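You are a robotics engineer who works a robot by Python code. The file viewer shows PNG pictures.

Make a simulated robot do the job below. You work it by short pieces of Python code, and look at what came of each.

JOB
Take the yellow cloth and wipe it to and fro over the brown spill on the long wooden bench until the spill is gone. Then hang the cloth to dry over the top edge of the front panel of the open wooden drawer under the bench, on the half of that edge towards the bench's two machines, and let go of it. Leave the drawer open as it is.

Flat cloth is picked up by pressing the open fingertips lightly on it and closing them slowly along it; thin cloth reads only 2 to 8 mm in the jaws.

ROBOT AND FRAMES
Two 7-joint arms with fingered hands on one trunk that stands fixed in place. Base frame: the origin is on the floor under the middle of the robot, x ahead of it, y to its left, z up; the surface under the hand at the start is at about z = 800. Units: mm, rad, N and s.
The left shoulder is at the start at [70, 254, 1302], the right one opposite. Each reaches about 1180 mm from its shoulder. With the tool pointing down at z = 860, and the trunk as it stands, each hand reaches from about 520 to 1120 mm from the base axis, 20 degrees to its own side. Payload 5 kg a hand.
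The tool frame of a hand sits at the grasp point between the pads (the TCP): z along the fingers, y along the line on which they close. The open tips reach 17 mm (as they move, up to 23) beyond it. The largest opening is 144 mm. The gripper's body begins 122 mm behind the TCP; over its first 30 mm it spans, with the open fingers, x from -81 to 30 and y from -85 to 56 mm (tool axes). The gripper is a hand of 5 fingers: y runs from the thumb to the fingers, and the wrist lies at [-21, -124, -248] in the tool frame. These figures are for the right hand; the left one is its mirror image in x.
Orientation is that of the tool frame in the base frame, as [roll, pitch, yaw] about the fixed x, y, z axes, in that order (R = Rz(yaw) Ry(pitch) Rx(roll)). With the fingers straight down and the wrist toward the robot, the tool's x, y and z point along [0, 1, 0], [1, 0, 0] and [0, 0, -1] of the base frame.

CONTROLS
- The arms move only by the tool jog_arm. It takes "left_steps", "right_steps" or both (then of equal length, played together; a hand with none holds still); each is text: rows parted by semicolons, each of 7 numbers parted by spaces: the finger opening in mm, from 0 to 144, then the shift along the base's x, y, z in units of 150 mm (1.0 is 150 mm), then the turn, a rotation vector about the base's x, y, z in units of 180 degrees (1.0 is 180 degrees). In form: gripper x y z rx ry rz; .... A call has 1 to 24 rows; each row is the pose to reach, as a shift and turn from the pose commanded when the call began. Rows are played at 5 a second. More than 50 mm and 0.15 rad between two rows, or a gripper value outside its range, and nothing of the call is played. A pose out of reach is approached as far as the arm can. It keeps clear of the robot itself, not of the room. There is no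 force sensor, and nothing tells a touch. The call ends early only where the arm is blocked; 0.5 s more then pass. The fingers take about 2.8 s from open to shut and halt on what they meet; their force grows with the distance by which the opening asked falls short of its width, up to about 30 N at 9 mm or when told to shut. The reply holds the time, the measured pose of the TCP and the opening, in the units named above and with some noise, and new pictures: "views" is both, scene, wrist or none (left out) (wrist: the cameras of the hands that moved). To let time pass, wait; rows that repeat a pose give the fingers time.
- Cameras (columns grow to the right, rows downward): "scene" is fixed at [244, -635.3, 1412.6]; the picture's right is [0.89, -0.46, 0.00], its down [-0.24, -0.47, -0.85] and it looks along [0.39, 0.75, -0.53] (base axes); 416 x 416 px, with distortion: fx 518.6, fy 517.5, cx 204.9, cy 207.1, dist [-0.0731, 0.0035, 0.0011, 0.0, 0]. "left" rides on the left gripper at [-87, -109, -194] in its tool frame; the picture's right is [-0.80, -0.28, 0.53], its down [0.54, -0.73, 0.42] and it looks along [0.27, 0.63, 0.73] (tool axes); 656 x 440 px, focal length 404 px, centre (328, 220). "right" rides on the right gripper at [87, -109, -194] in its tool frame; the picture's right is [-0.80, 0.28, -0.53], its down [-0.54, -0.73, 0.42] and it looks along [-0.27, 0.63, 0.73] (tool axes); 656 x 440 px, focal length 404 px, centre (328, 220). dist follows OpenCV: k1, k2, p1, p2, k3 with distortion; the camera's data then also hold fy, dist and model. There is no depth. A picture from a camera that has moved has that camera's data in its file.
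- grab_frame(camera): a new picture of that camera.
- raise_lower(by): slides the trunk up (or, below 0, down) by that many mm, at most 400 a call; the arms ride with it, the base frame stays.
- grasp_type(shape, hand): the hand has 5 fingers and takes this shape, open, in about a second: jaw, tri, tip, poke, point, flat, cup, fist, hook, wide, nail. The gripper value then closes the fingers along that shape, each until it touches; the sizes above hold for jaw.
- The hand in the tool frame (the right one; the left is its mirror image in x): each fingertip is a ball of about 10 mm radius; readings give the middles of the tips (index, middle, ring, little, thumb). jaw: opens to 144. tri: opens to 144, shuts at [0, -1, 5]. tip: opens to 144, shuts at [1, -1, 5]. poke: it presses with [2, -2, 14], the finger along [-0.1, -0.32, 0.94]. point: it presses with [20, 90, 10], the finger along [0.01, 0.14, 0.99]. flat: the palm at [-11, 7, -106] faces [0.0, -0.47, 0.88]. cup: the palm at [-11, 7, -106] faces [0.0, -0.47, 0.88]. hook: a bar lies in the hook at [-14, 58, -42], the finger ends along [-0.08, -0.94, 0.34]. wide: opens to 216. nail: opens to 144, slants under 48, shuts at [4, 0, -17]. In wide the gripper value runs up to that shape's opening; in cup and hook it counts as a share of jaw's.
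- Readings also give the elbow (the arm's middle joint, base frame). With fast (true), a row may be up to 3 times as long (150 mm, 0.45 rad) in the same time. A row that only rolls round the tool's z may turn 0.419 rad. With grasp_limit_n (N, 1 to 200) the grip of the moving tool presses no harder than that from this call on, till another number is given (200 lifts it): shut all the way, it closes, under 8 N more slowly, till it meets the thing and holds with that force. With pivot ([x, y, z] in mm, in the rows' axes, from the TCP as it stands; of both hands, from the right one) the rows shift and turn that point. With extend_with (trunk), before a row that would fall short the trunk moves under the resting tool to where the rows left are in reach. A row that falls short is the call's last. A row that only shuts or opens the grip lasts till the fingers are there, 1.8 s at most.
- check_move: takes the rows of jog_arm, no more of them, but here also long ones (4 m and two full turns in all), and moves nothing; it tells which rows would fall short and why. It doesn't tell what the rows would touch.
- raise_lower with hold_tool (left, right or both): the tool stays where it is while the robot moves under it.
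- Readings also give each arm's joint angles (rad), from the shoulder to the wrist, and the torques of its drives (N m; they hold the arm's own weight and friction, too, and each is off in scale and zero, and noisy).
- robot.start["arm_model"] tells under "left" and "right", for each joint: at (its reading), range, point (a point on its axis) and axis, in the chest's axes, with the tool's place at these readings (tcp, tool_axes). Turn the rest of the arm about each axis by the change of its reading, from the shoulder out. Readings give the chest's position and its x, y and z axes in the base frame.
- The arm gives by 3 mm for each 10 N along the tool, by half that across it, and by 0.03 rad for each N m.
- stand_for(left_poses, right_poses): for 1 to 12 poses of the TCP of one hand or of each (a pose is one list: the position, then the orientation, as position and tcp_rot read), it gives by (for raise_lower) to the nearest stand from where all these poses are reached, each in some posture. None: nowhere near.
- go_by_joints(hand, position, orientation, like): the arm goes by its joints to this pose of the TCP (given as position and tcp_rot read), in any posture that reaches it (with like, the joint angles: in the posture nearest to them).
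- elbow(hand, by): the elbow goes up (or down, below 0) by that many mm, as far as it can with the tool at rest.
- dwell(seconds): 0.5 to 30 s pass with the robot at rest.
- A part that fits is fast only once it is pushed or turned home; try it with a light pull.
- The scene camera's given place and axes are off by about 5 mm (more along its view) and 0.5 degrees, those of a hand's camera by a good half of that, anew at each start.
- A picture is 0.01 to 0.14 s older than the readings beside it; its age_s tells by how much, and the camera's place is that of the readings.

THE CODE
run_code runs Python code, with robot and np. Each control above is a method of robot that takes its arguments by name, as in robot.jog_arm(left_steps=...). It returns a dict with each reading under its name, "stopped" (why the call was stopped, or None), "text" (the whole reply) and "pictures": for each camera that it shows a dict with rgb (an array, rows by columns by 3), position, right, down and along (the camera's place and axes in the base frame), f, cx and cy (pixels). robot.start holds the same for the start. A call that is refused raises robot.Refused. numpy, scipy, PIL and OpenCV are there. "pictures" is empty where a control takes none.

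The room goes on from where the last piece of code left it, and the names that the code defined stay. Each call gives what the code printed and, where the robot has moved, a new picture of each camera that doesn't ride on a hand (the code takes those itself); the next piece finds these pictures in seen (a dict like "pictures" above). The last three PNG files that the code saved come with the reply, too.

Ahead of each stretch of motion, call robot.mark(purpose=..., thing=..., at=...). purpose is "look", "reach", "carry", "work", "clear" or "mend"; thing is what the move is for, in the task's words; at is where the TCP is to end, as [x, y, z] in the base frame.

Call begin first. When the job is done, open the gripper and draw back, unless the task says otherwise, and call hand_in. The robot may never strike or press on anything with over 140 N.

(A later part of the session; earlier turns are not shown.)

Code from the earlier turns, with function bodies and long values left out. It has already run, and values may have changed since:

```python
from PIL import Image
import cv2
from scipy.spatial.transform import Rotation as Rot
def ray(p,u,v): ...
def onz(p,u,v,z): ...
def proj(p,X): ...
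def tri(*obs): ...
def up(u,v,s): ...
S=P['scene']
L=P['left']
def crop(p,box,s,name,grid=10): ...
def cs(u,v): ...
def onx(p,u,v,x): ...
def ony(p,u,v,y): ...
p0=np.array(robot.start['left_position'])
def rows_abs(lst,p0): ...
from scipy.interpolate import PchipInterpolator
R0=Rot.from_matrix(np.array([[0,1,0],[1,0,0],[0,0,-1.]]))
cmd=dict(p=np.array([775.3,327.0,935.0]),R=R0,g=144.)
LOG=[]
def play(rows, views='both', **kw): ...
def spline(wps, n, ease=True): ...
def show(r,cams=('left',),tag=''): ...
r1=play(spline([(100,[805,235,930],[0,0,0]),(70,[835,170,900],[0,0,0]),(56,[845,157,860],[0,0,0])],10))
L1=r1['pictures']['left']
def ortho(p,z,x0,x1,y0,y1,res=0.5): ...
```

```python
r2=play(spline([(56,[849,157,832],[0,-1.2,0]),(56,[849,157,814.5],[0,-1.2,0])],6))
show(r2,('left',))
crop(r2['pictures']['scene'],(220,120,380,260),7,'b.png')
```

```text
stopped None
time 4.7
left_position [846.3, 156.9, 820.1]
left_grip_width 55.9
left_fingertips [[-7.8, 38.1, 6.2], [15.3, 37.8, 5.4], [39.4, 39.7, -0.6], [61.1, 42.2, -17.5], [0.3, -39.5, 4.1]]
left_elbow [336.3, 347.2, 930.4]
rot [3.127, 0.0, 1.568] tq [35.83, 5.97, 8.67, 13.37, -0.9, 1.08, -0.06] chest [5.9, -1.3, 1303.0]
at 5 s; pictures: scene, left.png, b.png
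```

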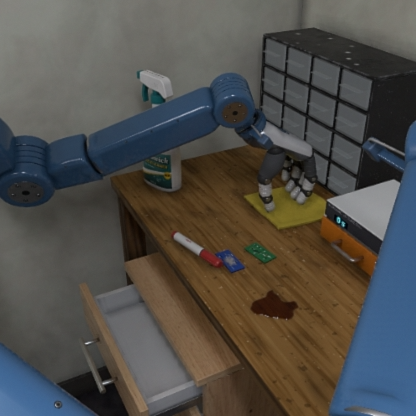

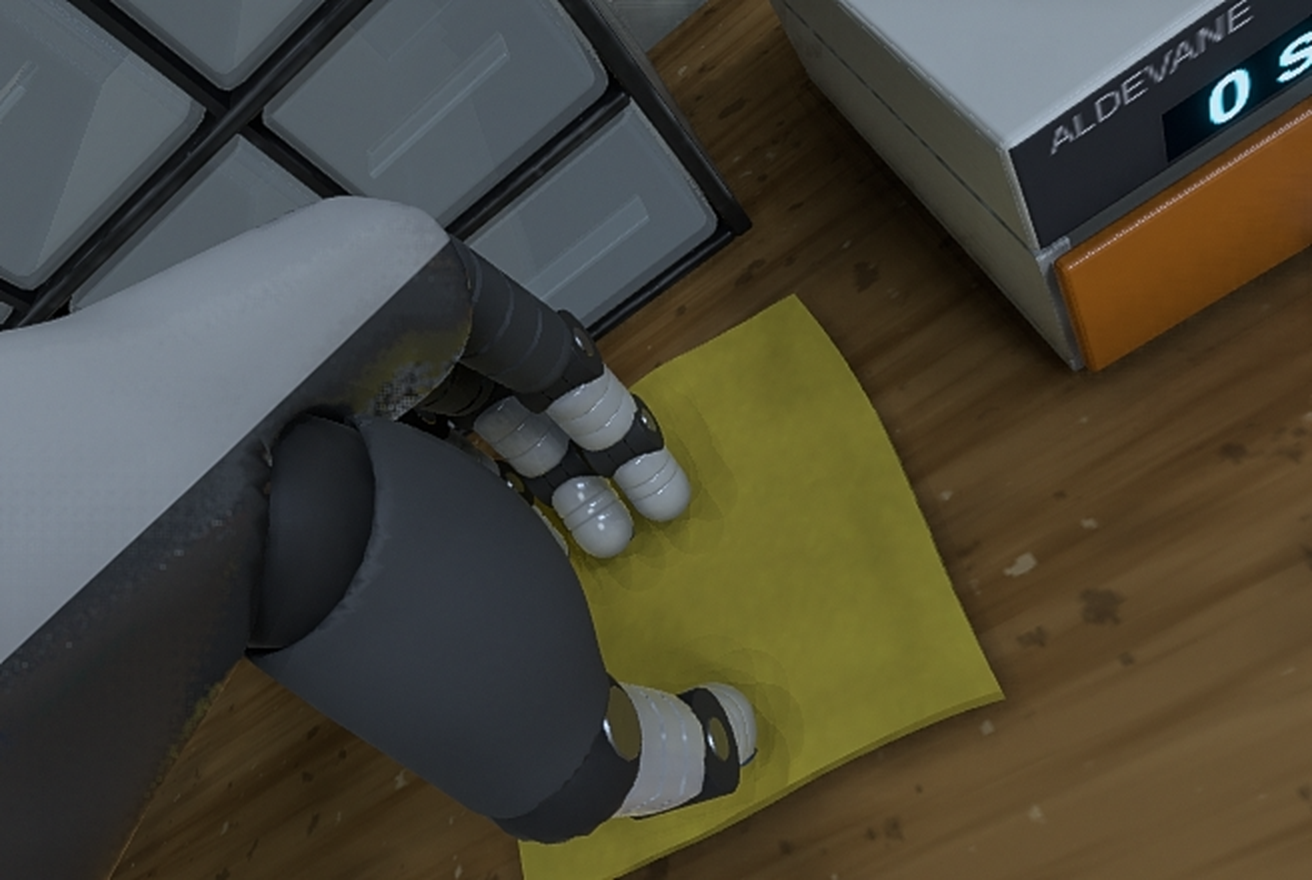

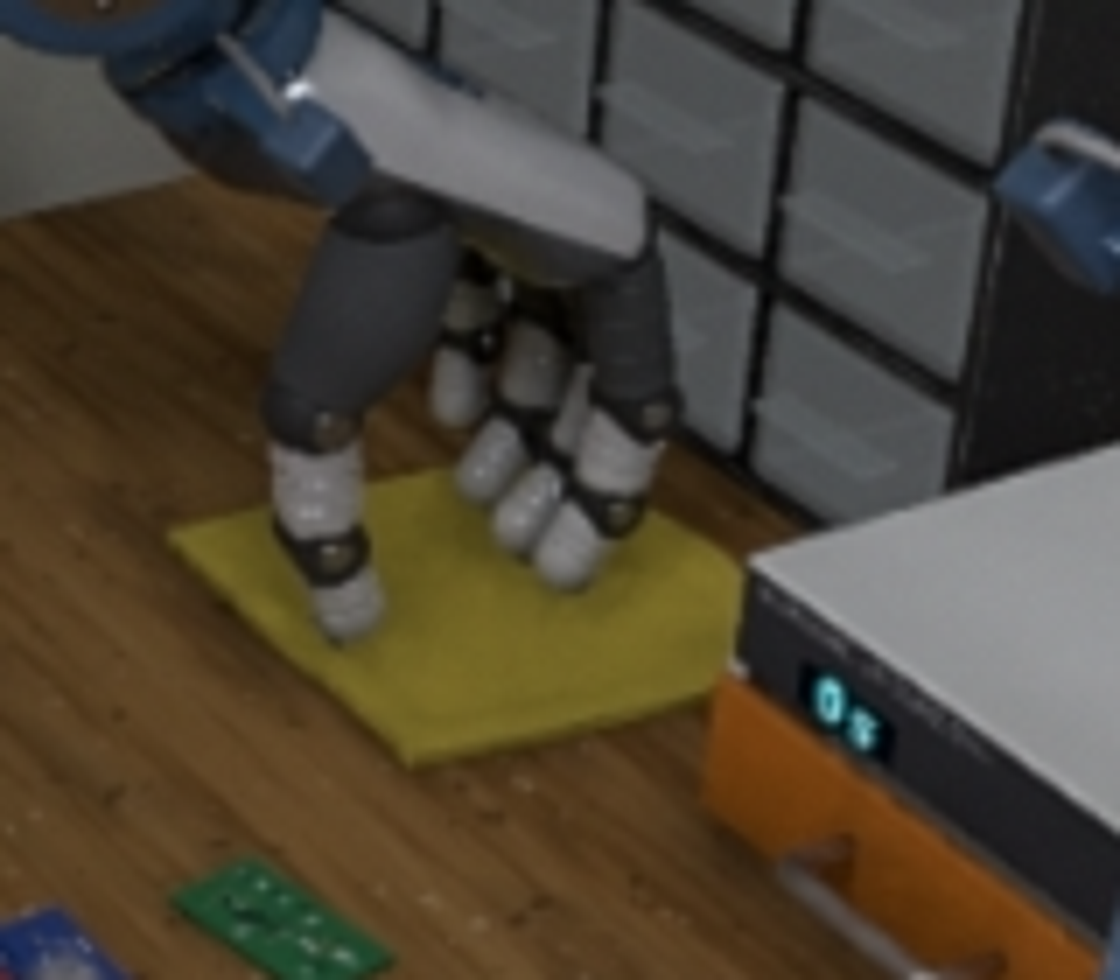

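```python
p=cmd['p'].copy();Rr=cmd['R']
rows=[(g,p+[0,0,dz],Rr) for g,dz in [(50,.5),(44,1),(38,1),(32,1),(26,1),(20,1),(14,1),(8,1),(3,1),(0,1)]]
r3=play(rows)
show(r3,('left',))
crop(r3['pictures']['scene'],(220,120,380,260),7,'b.png')
```

```text
stopped None
time 8.5
left_position [846.8, 157.2, 819.2]
left_grip_width 11.5
left_fingertips [[-6.9, 17.2, 5.2], [15.2, 12.9, 3.3], [38.9, 12.1, -0.2], [60.0, 14.7, -16.9], [-2.3, -3.7, 0.4]]
left_elbow [338.8, 347.1, 927.2]
rot [3.118, 0.001, 1.569] tq [37.08, 5.9, 9.03, 14.59, -0.92, 0.8, -0.02] chest [6.4, -1.3, 1302.8]
at 9 s; pictures: scene, left.png, b.png
```

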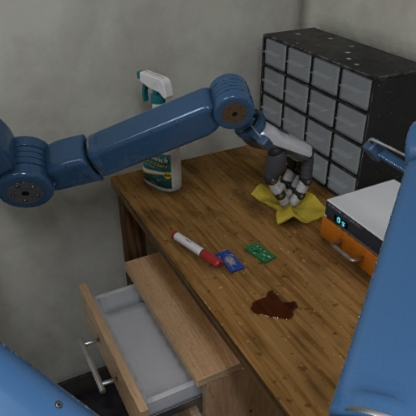

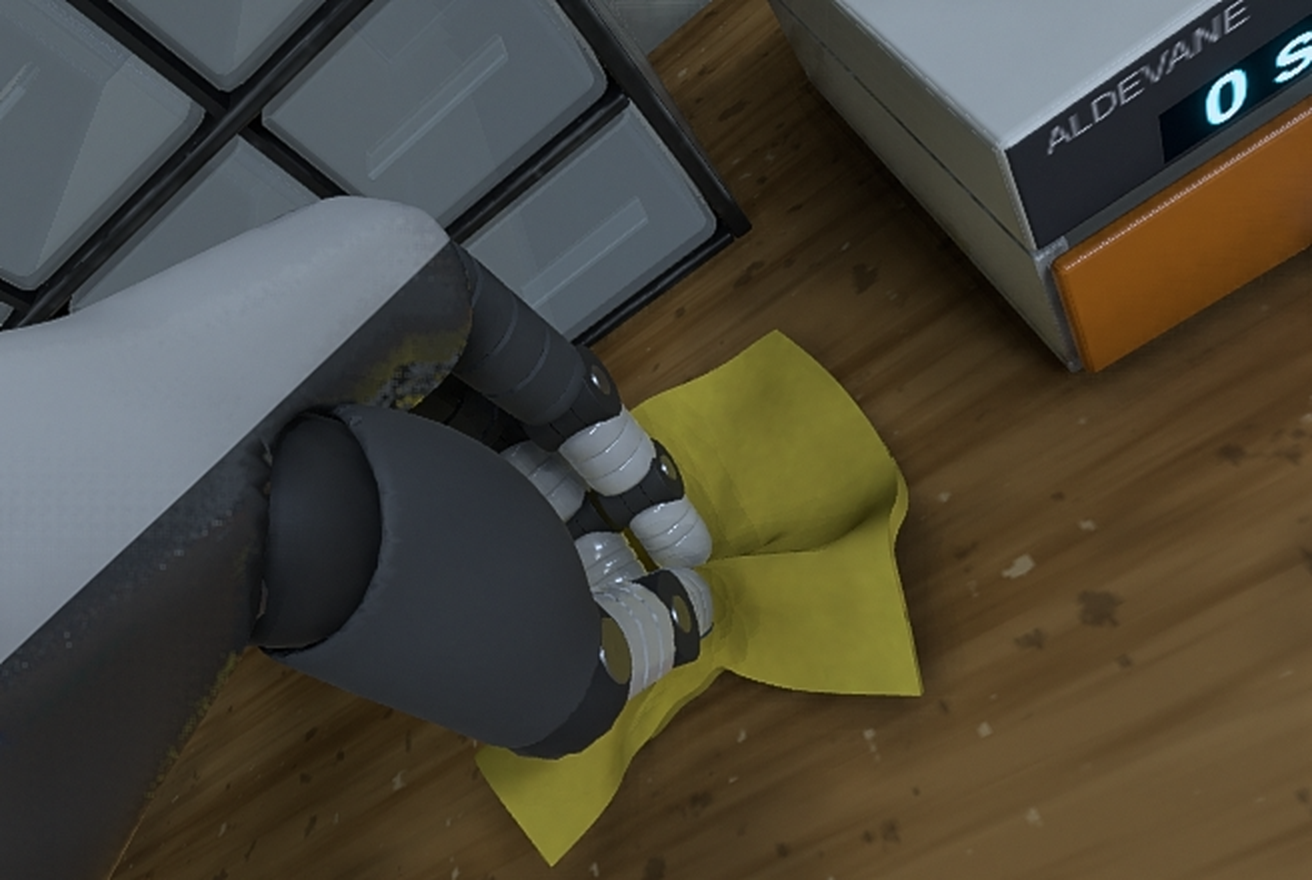

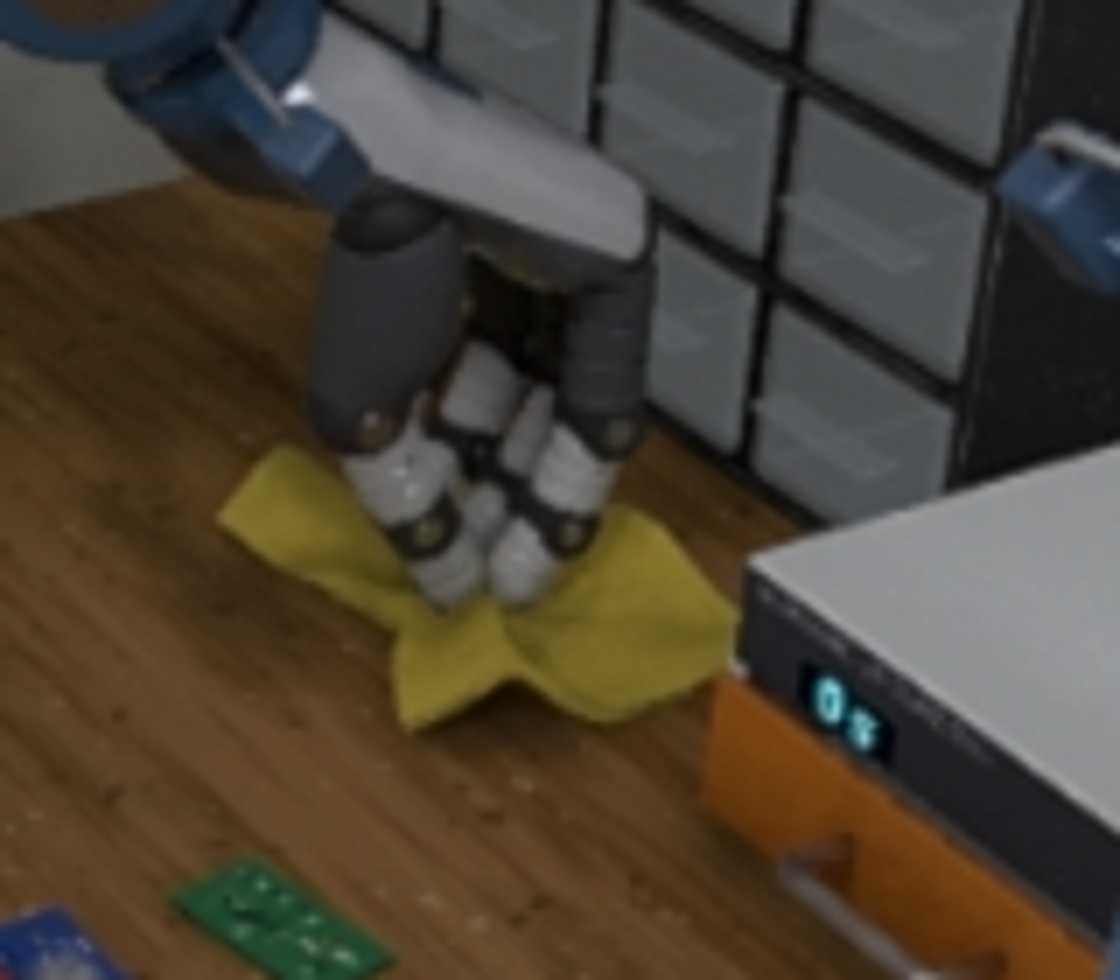

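```python
robot.mark(purpose='carry',thing='yellow cloth to the brown spill',at=[655,-110,825])
r4=play(spline([(0,[847,157,850],[0,-1.2,0]),(0,[835,150,905],[0,-1.2,0]),(0,[795,120,945],[0,-1.2,0])],9))
show(r4,('left',))
crop(r4['pictures']['scene'],(180,80,380,260),6,'b.png')
```

```text
stopped None
time 10.8
left_position [794.2, 118.2, 946.5]
left_grip_width 3.9
left_fingertips [[-9.3, 16.1, 6.1], [16.1, 11.4, 4.1], [38.6, 8.3, -0.7], [60.1, 11.1, -16.7], [-2.2, -3.3, 0.3]]
left_elbow [364.2, 338.1, 947.5]
rot [3.12, -0.003, 1.571] tq [40.92, 3.3, 10.82, 15.01, -1.24, 1.66, 0.09] chest [7.6, -1.1, 1303.5]
at 11 s; pictures: scene, left.png, b.png
```

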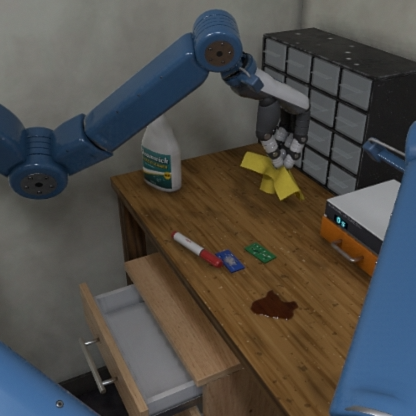

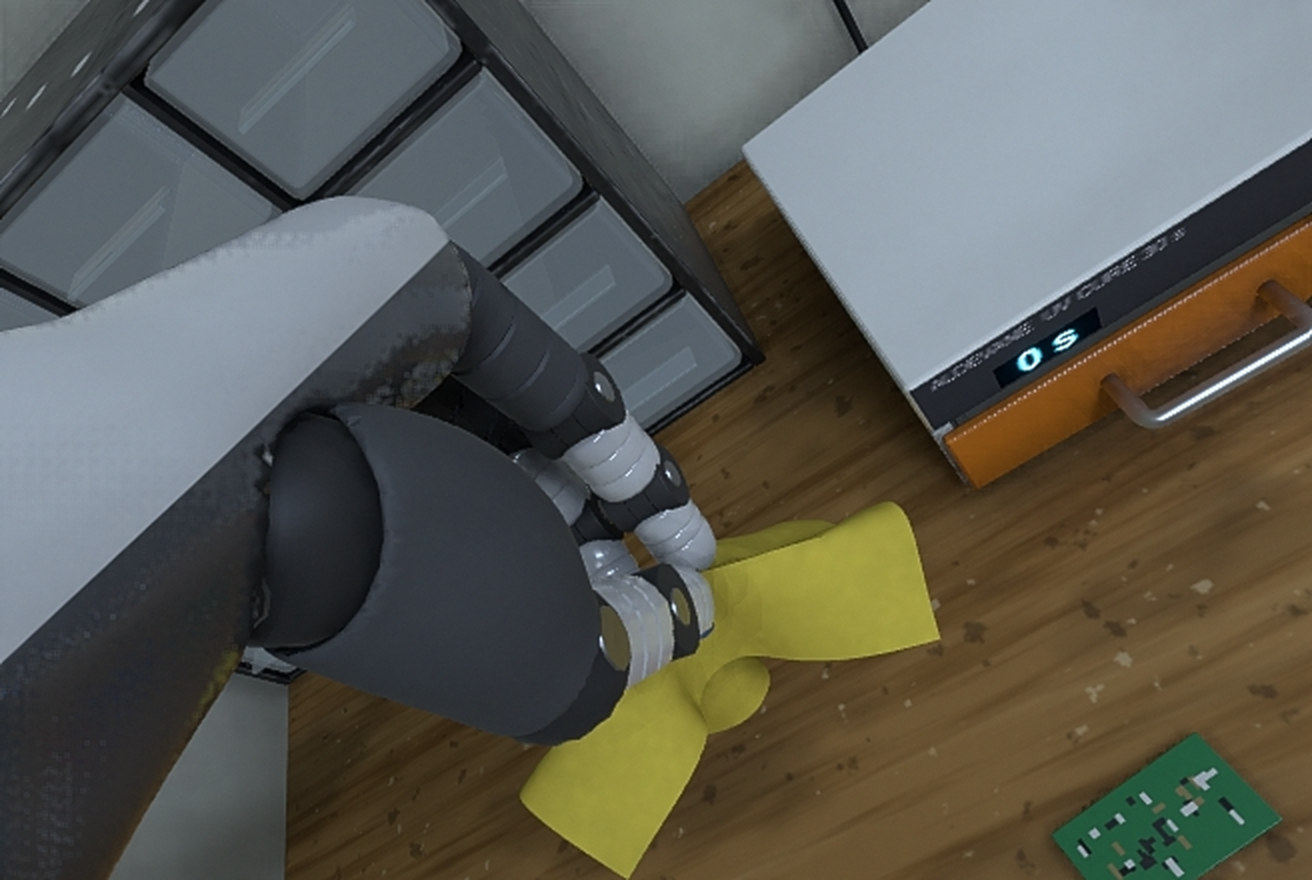

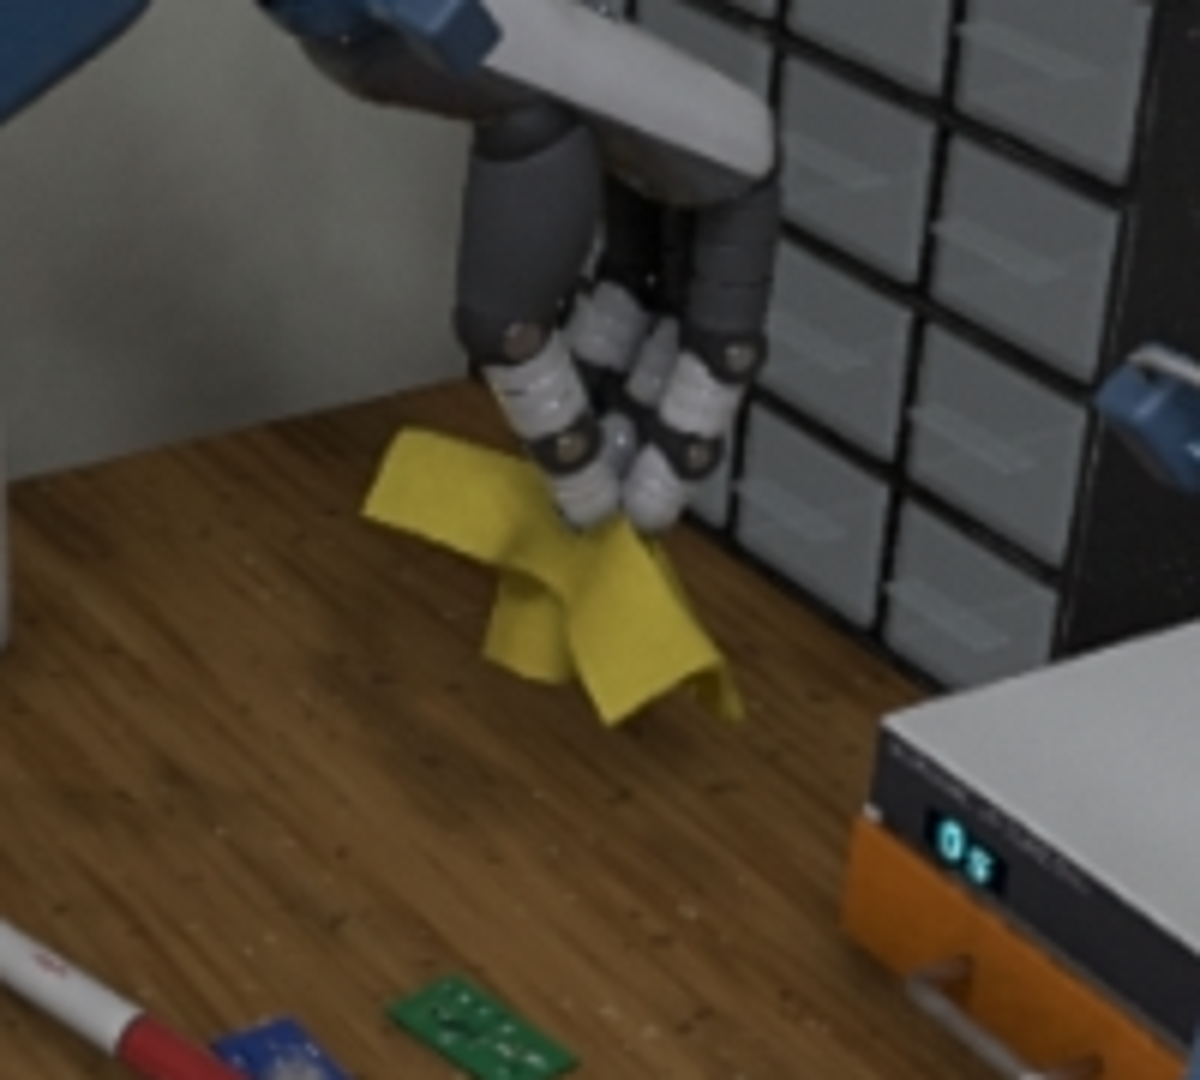

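```python
r5=play(spline([(0,[765,30,948],[0,-1.2,0]),(0,[750,-60,935],[0,-1.2,0]),(0,[740,-105,905],[0,-1.2,0])],9))
show(r5,('left',))
crop(r5['pictures']['scene'],(200,170,400,350),6,'b.png')
Image.fromarray(np.hstack([ortho(S,800,540,860,-240,80),ortho(r5['pictures']['left'],800,540,860,-240,80)])).save('a.png')
```

```text
stopped None
time 16.9
left_position [737.2, -102.9, 905.9]
left_grip_width 3.9
left_fingertips [[-9.3, 16.1, 6.1], [16.1, 11.4, 4.1], [39.6, 6.9, 0.1], [61.1, 10.1, -16.4], [-2.7, -2.9, 1.0]]
left_elbow [421.5, 281.1, 995.6]
rot [3.123, -0.003, 1.571] tq [40.81, -3.77, 15.32, 13.6, -2.23, 1.04, 0.18] chest [8.6, -2.5, 1302.2]
at 17 s; pictures: scene, left.png, b.png, a.png
```

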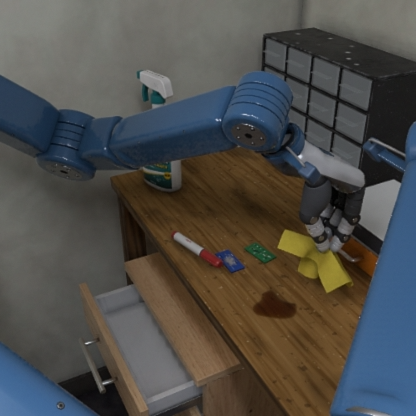

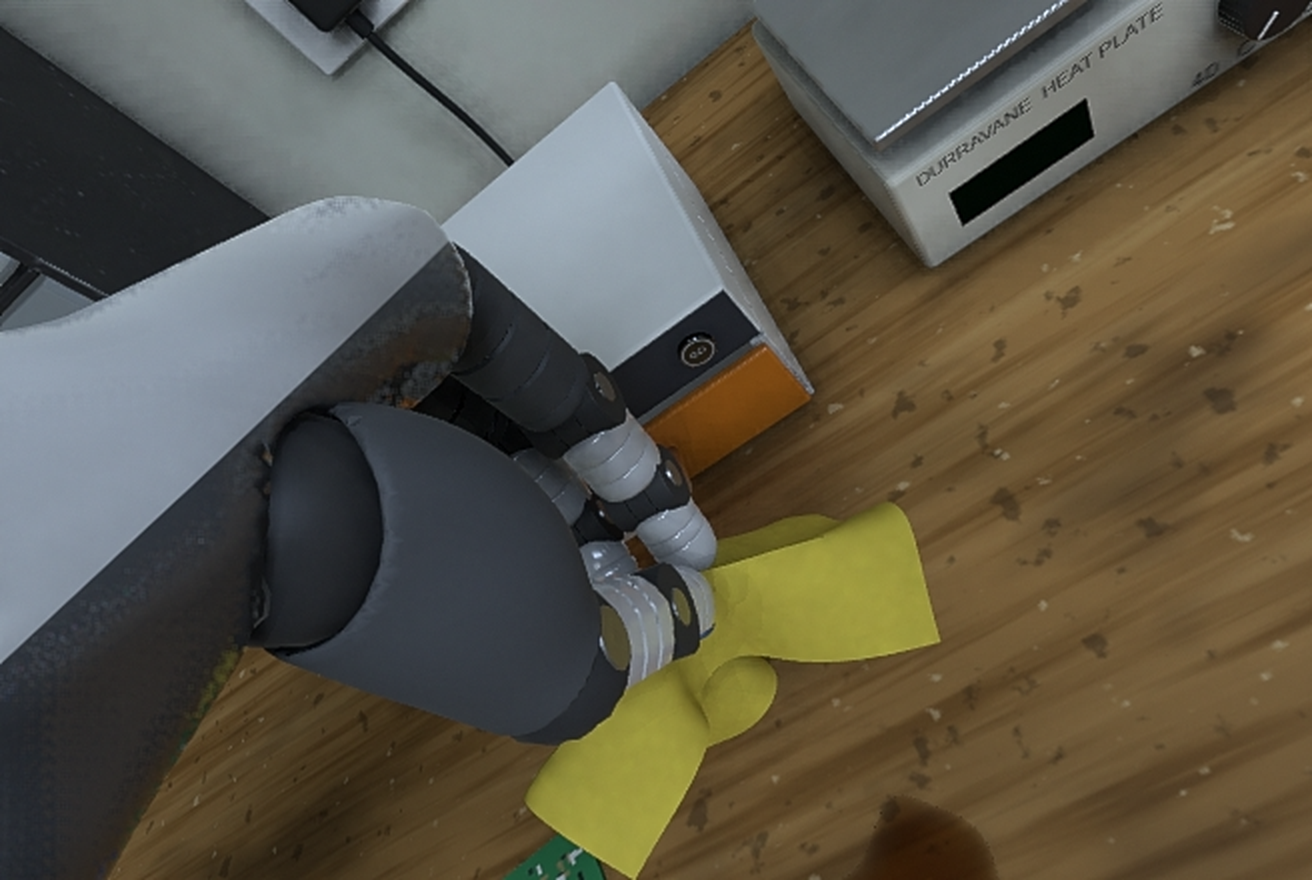

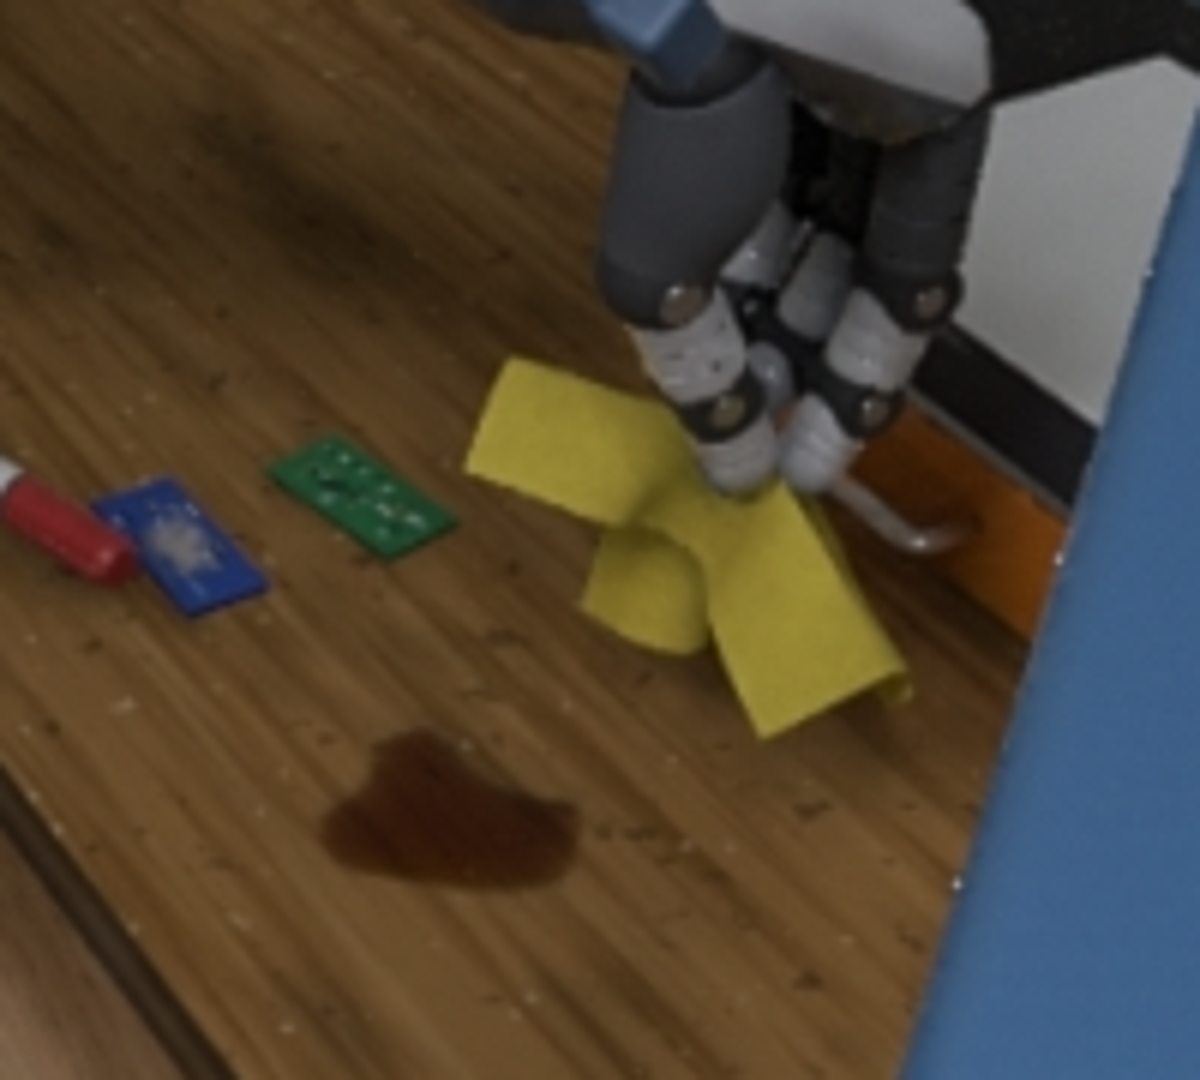

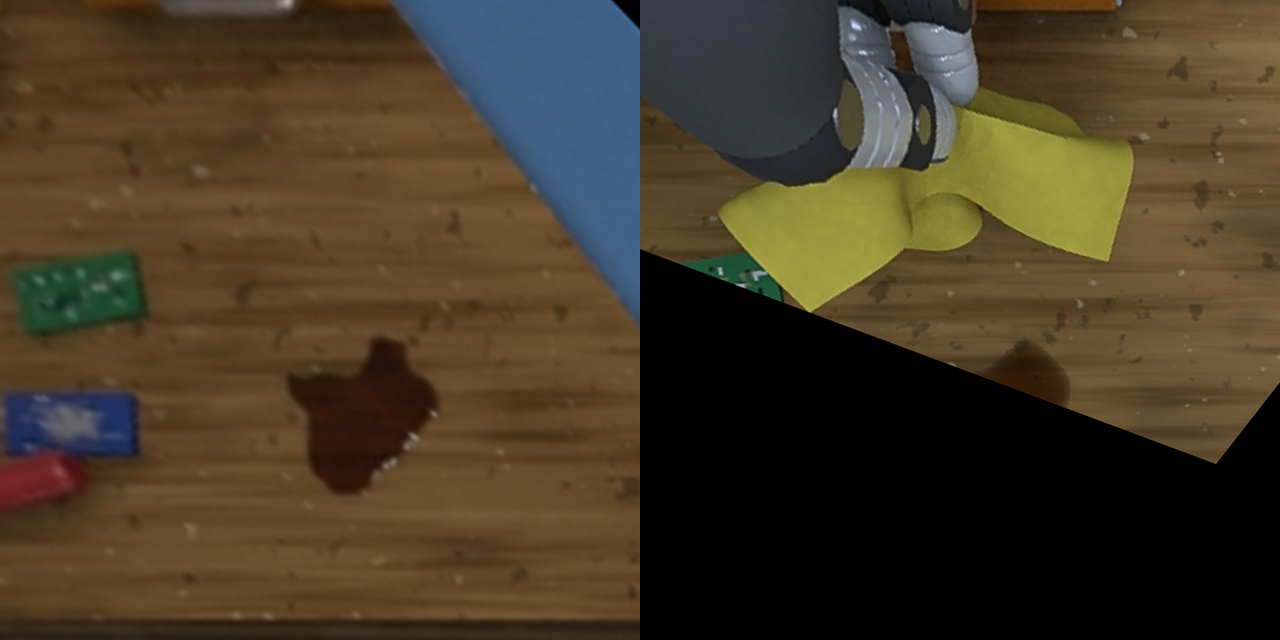

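```python
robot.mark(purpose='work',thing='wipe the brown spill with the yellow cloth',at=[610,-102,818])
T=[0,-1.2,0]
r6=play(spline([(0,[715,-103,868],T),(0,[675,-102,832],T),(0,[645,-102,819],T),(0,[605,-102,818],T)],11))
show(r6,('left',))
crop(r6['pictures']['scene'],(180,200,380,380),6,'b.png')
```

```text
stopped None
time 20.3
left_position [603.5, -100.8, 821.1]
left_grip_width 3.9
left_fingertips [[-9.3, 16.1, 6.1], [16.1, 11.4, 4.1], [39.6, 6.9, 0.1], [61.1, 10.1, -16.4], [-2.7, -2.9, 1.0]]
left_elbow [347.2, 316.4, 927.6]
rot [3.115, 0.002, 1.571] tq [29.3, -3.83, 11.52, 12.5, -1.1, 0.04, -0.02] chest [6.2, -2.7, 1301.9]
at 21 s; pictures: scene, left.png, b.png
```

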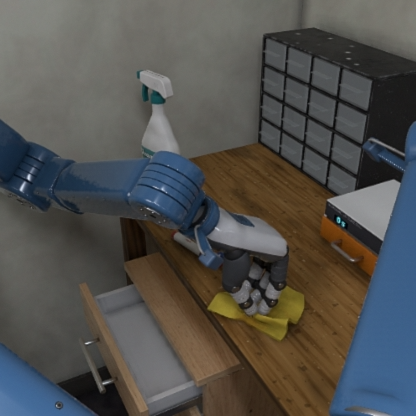

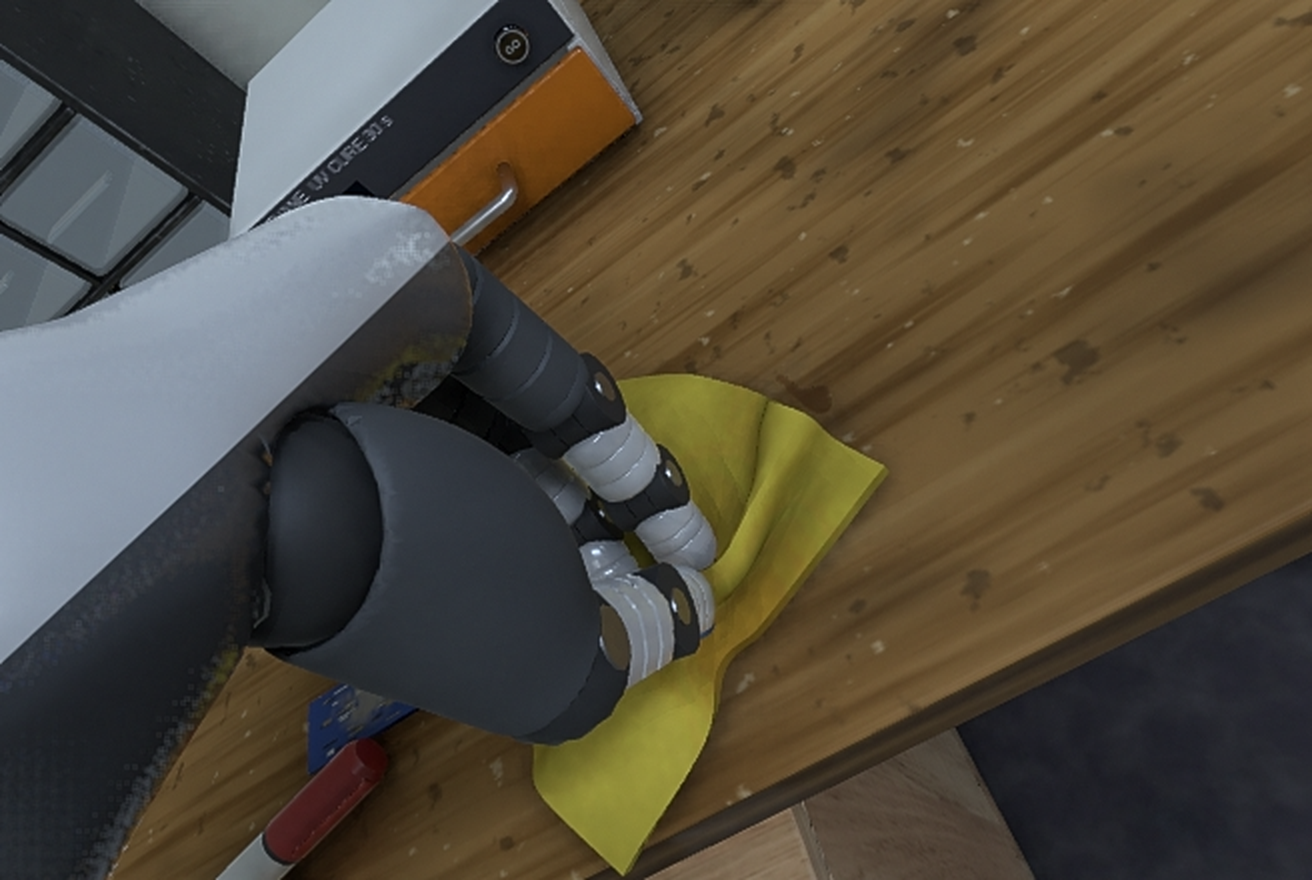

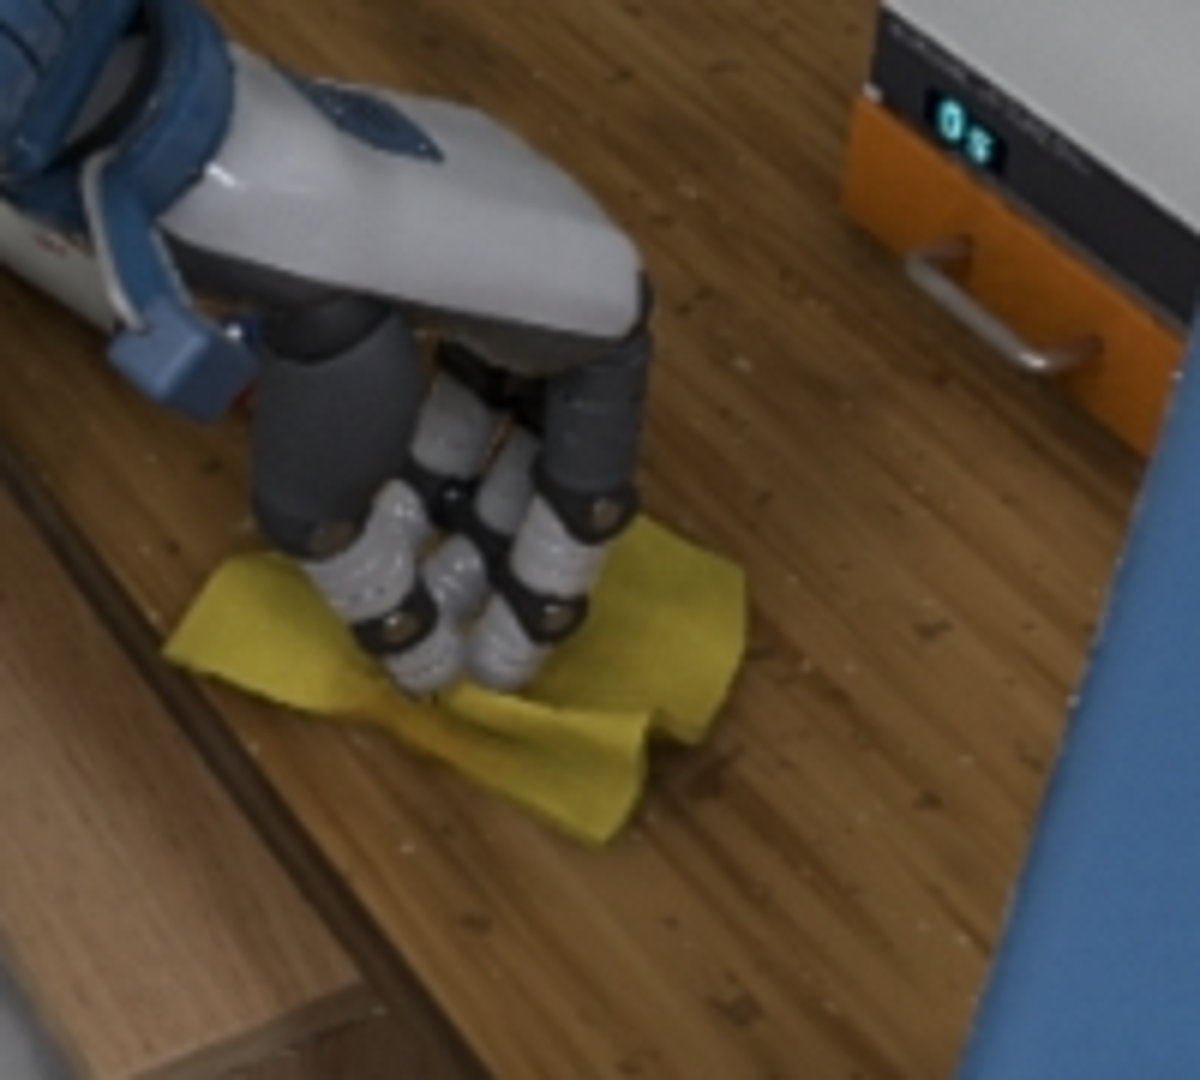

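```python
RT=Rot.from_rotvec(np.radians(T))*R0
def strokes(pts,n=5):
    rows=[];a=cmd['p'].copy()
    for b in pts:
        b=np.array(b,float)
        for i in range(1,n+1):
            t=0.5-0.5*np.cos(np.pi*i/n)
            rows.append((0,a+(b-a)*t,RT))
        a=b
    return rows
r7=play(strokes([[700,-128,818],[605,-122,818],[700,-92,818],[600,-92,818]],6))
show(r7,('left',))
crop(r7['pictures']['scene'],(180,200,380,380),6,'b.png')
```

```text
stopped None
time 26.8
left_position [596.8, -90.9, 820.6]
left_grip_width 3.2
left_fingertips [[-9.3, 16.1, 6.1], [16.1, 11.4, 4.1], [39.6, 6.9, 0.1], [61.1, 10.1, -16.4], [-2.7, -2.9, 1.0]]
left_elbow [341.4, 321.4, 928.4]
rot [3.117, 0.0, 1.571] tq [30.62, -4.22, 12.65, 13.61, -1.64, 0.51, 0.09] chest [6.3, -2.7, 1301.8]
at 27 s; pictures: scene, left.png, b.png
```

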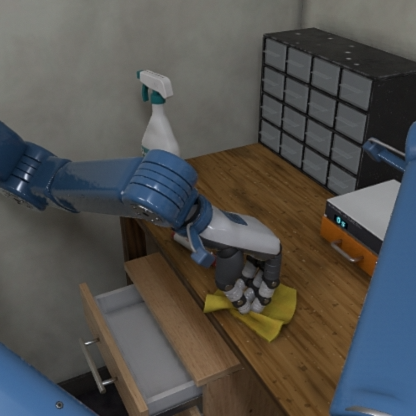

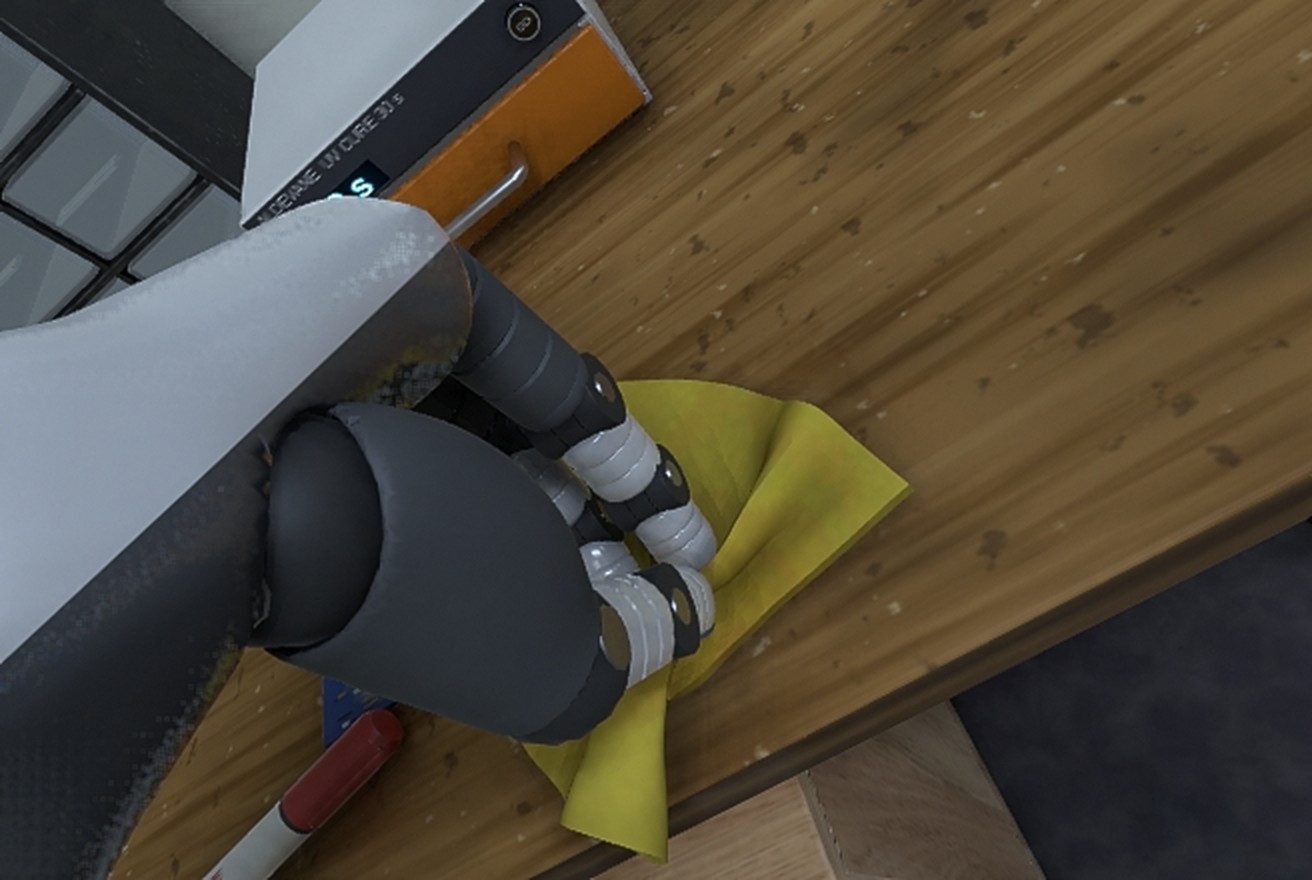

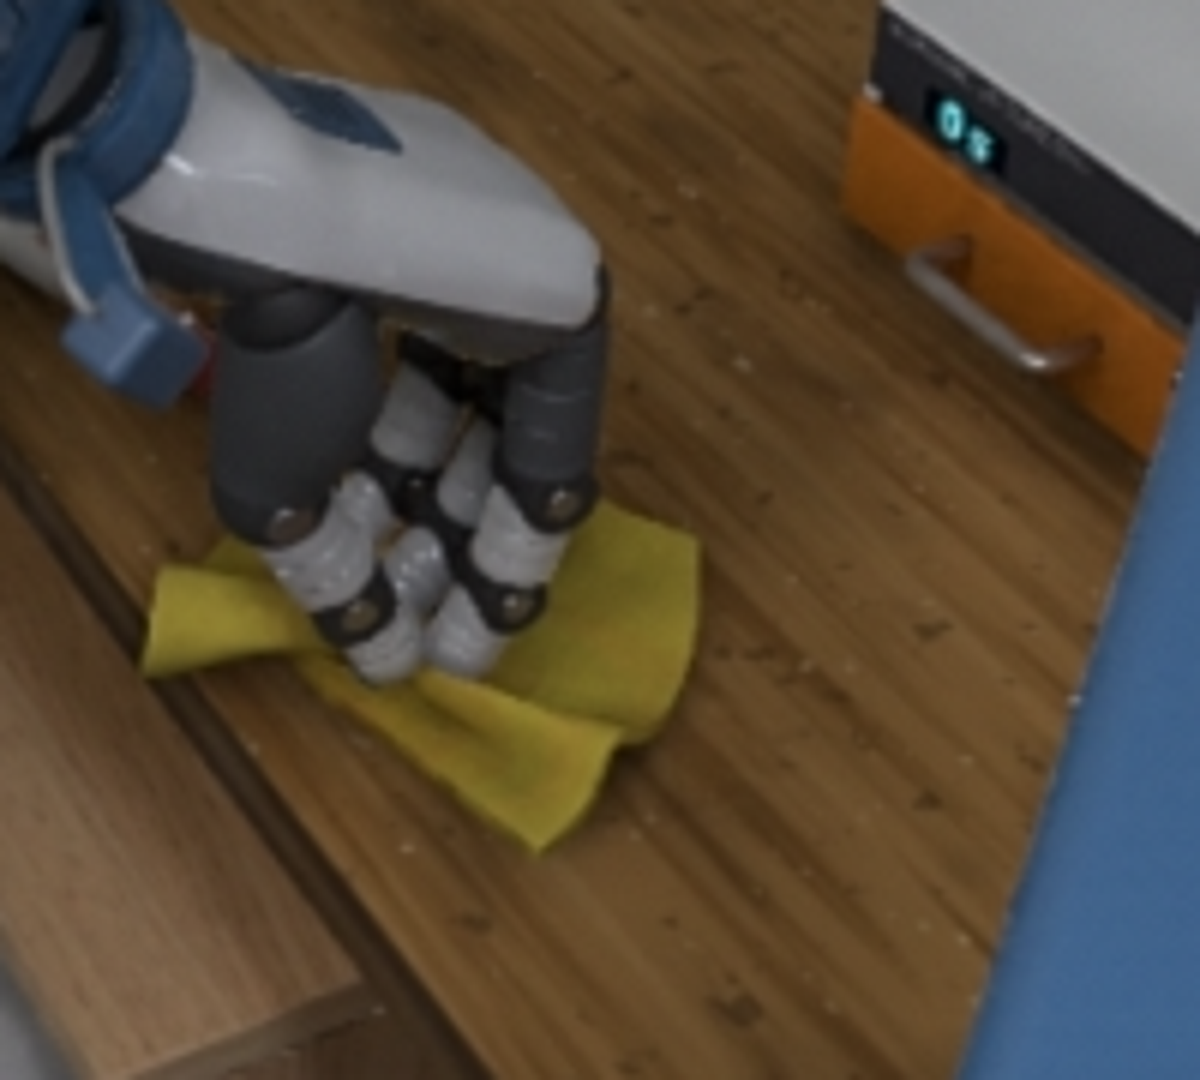

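```python
r8=play(strokes([[712,-105,818]],6))
show(r8,('left',))
crop(r8['pictures']['scene'],(180,200,380,380),6,'b.png')
Image.fromarray(np.hstack([ortho(S,800,540,800,-220,40),ortho(r8['pictures']['scene'],800,540,800,-220,40),ortho(r8['pictures']['left'],800,540,800,-220,40)])).save('a.png')
```

```text
stopped None
time 28.7
left_position [710.1, -105.1, 819.5]
left_grip_width 3.2
left_fingertips [[-8.6, 14.7, 5.8], [16.1, 11.4, 4.1], [39.6, 6.9, 0.1], [61.1, 10.1, -16.4], [-2.7, -2.9, 1.0]]
left_elbow [388.7, 294.5, 962.4]
rot [3.127, -0.004, 1.568] tq [36.42, -2.78, 13.27, 12.93, -2.22, 0.76, 0.17] chest [6.5, -2.9, 1301.8]
at 29 s; pictures: scene, left.png, b.png, a.png
```

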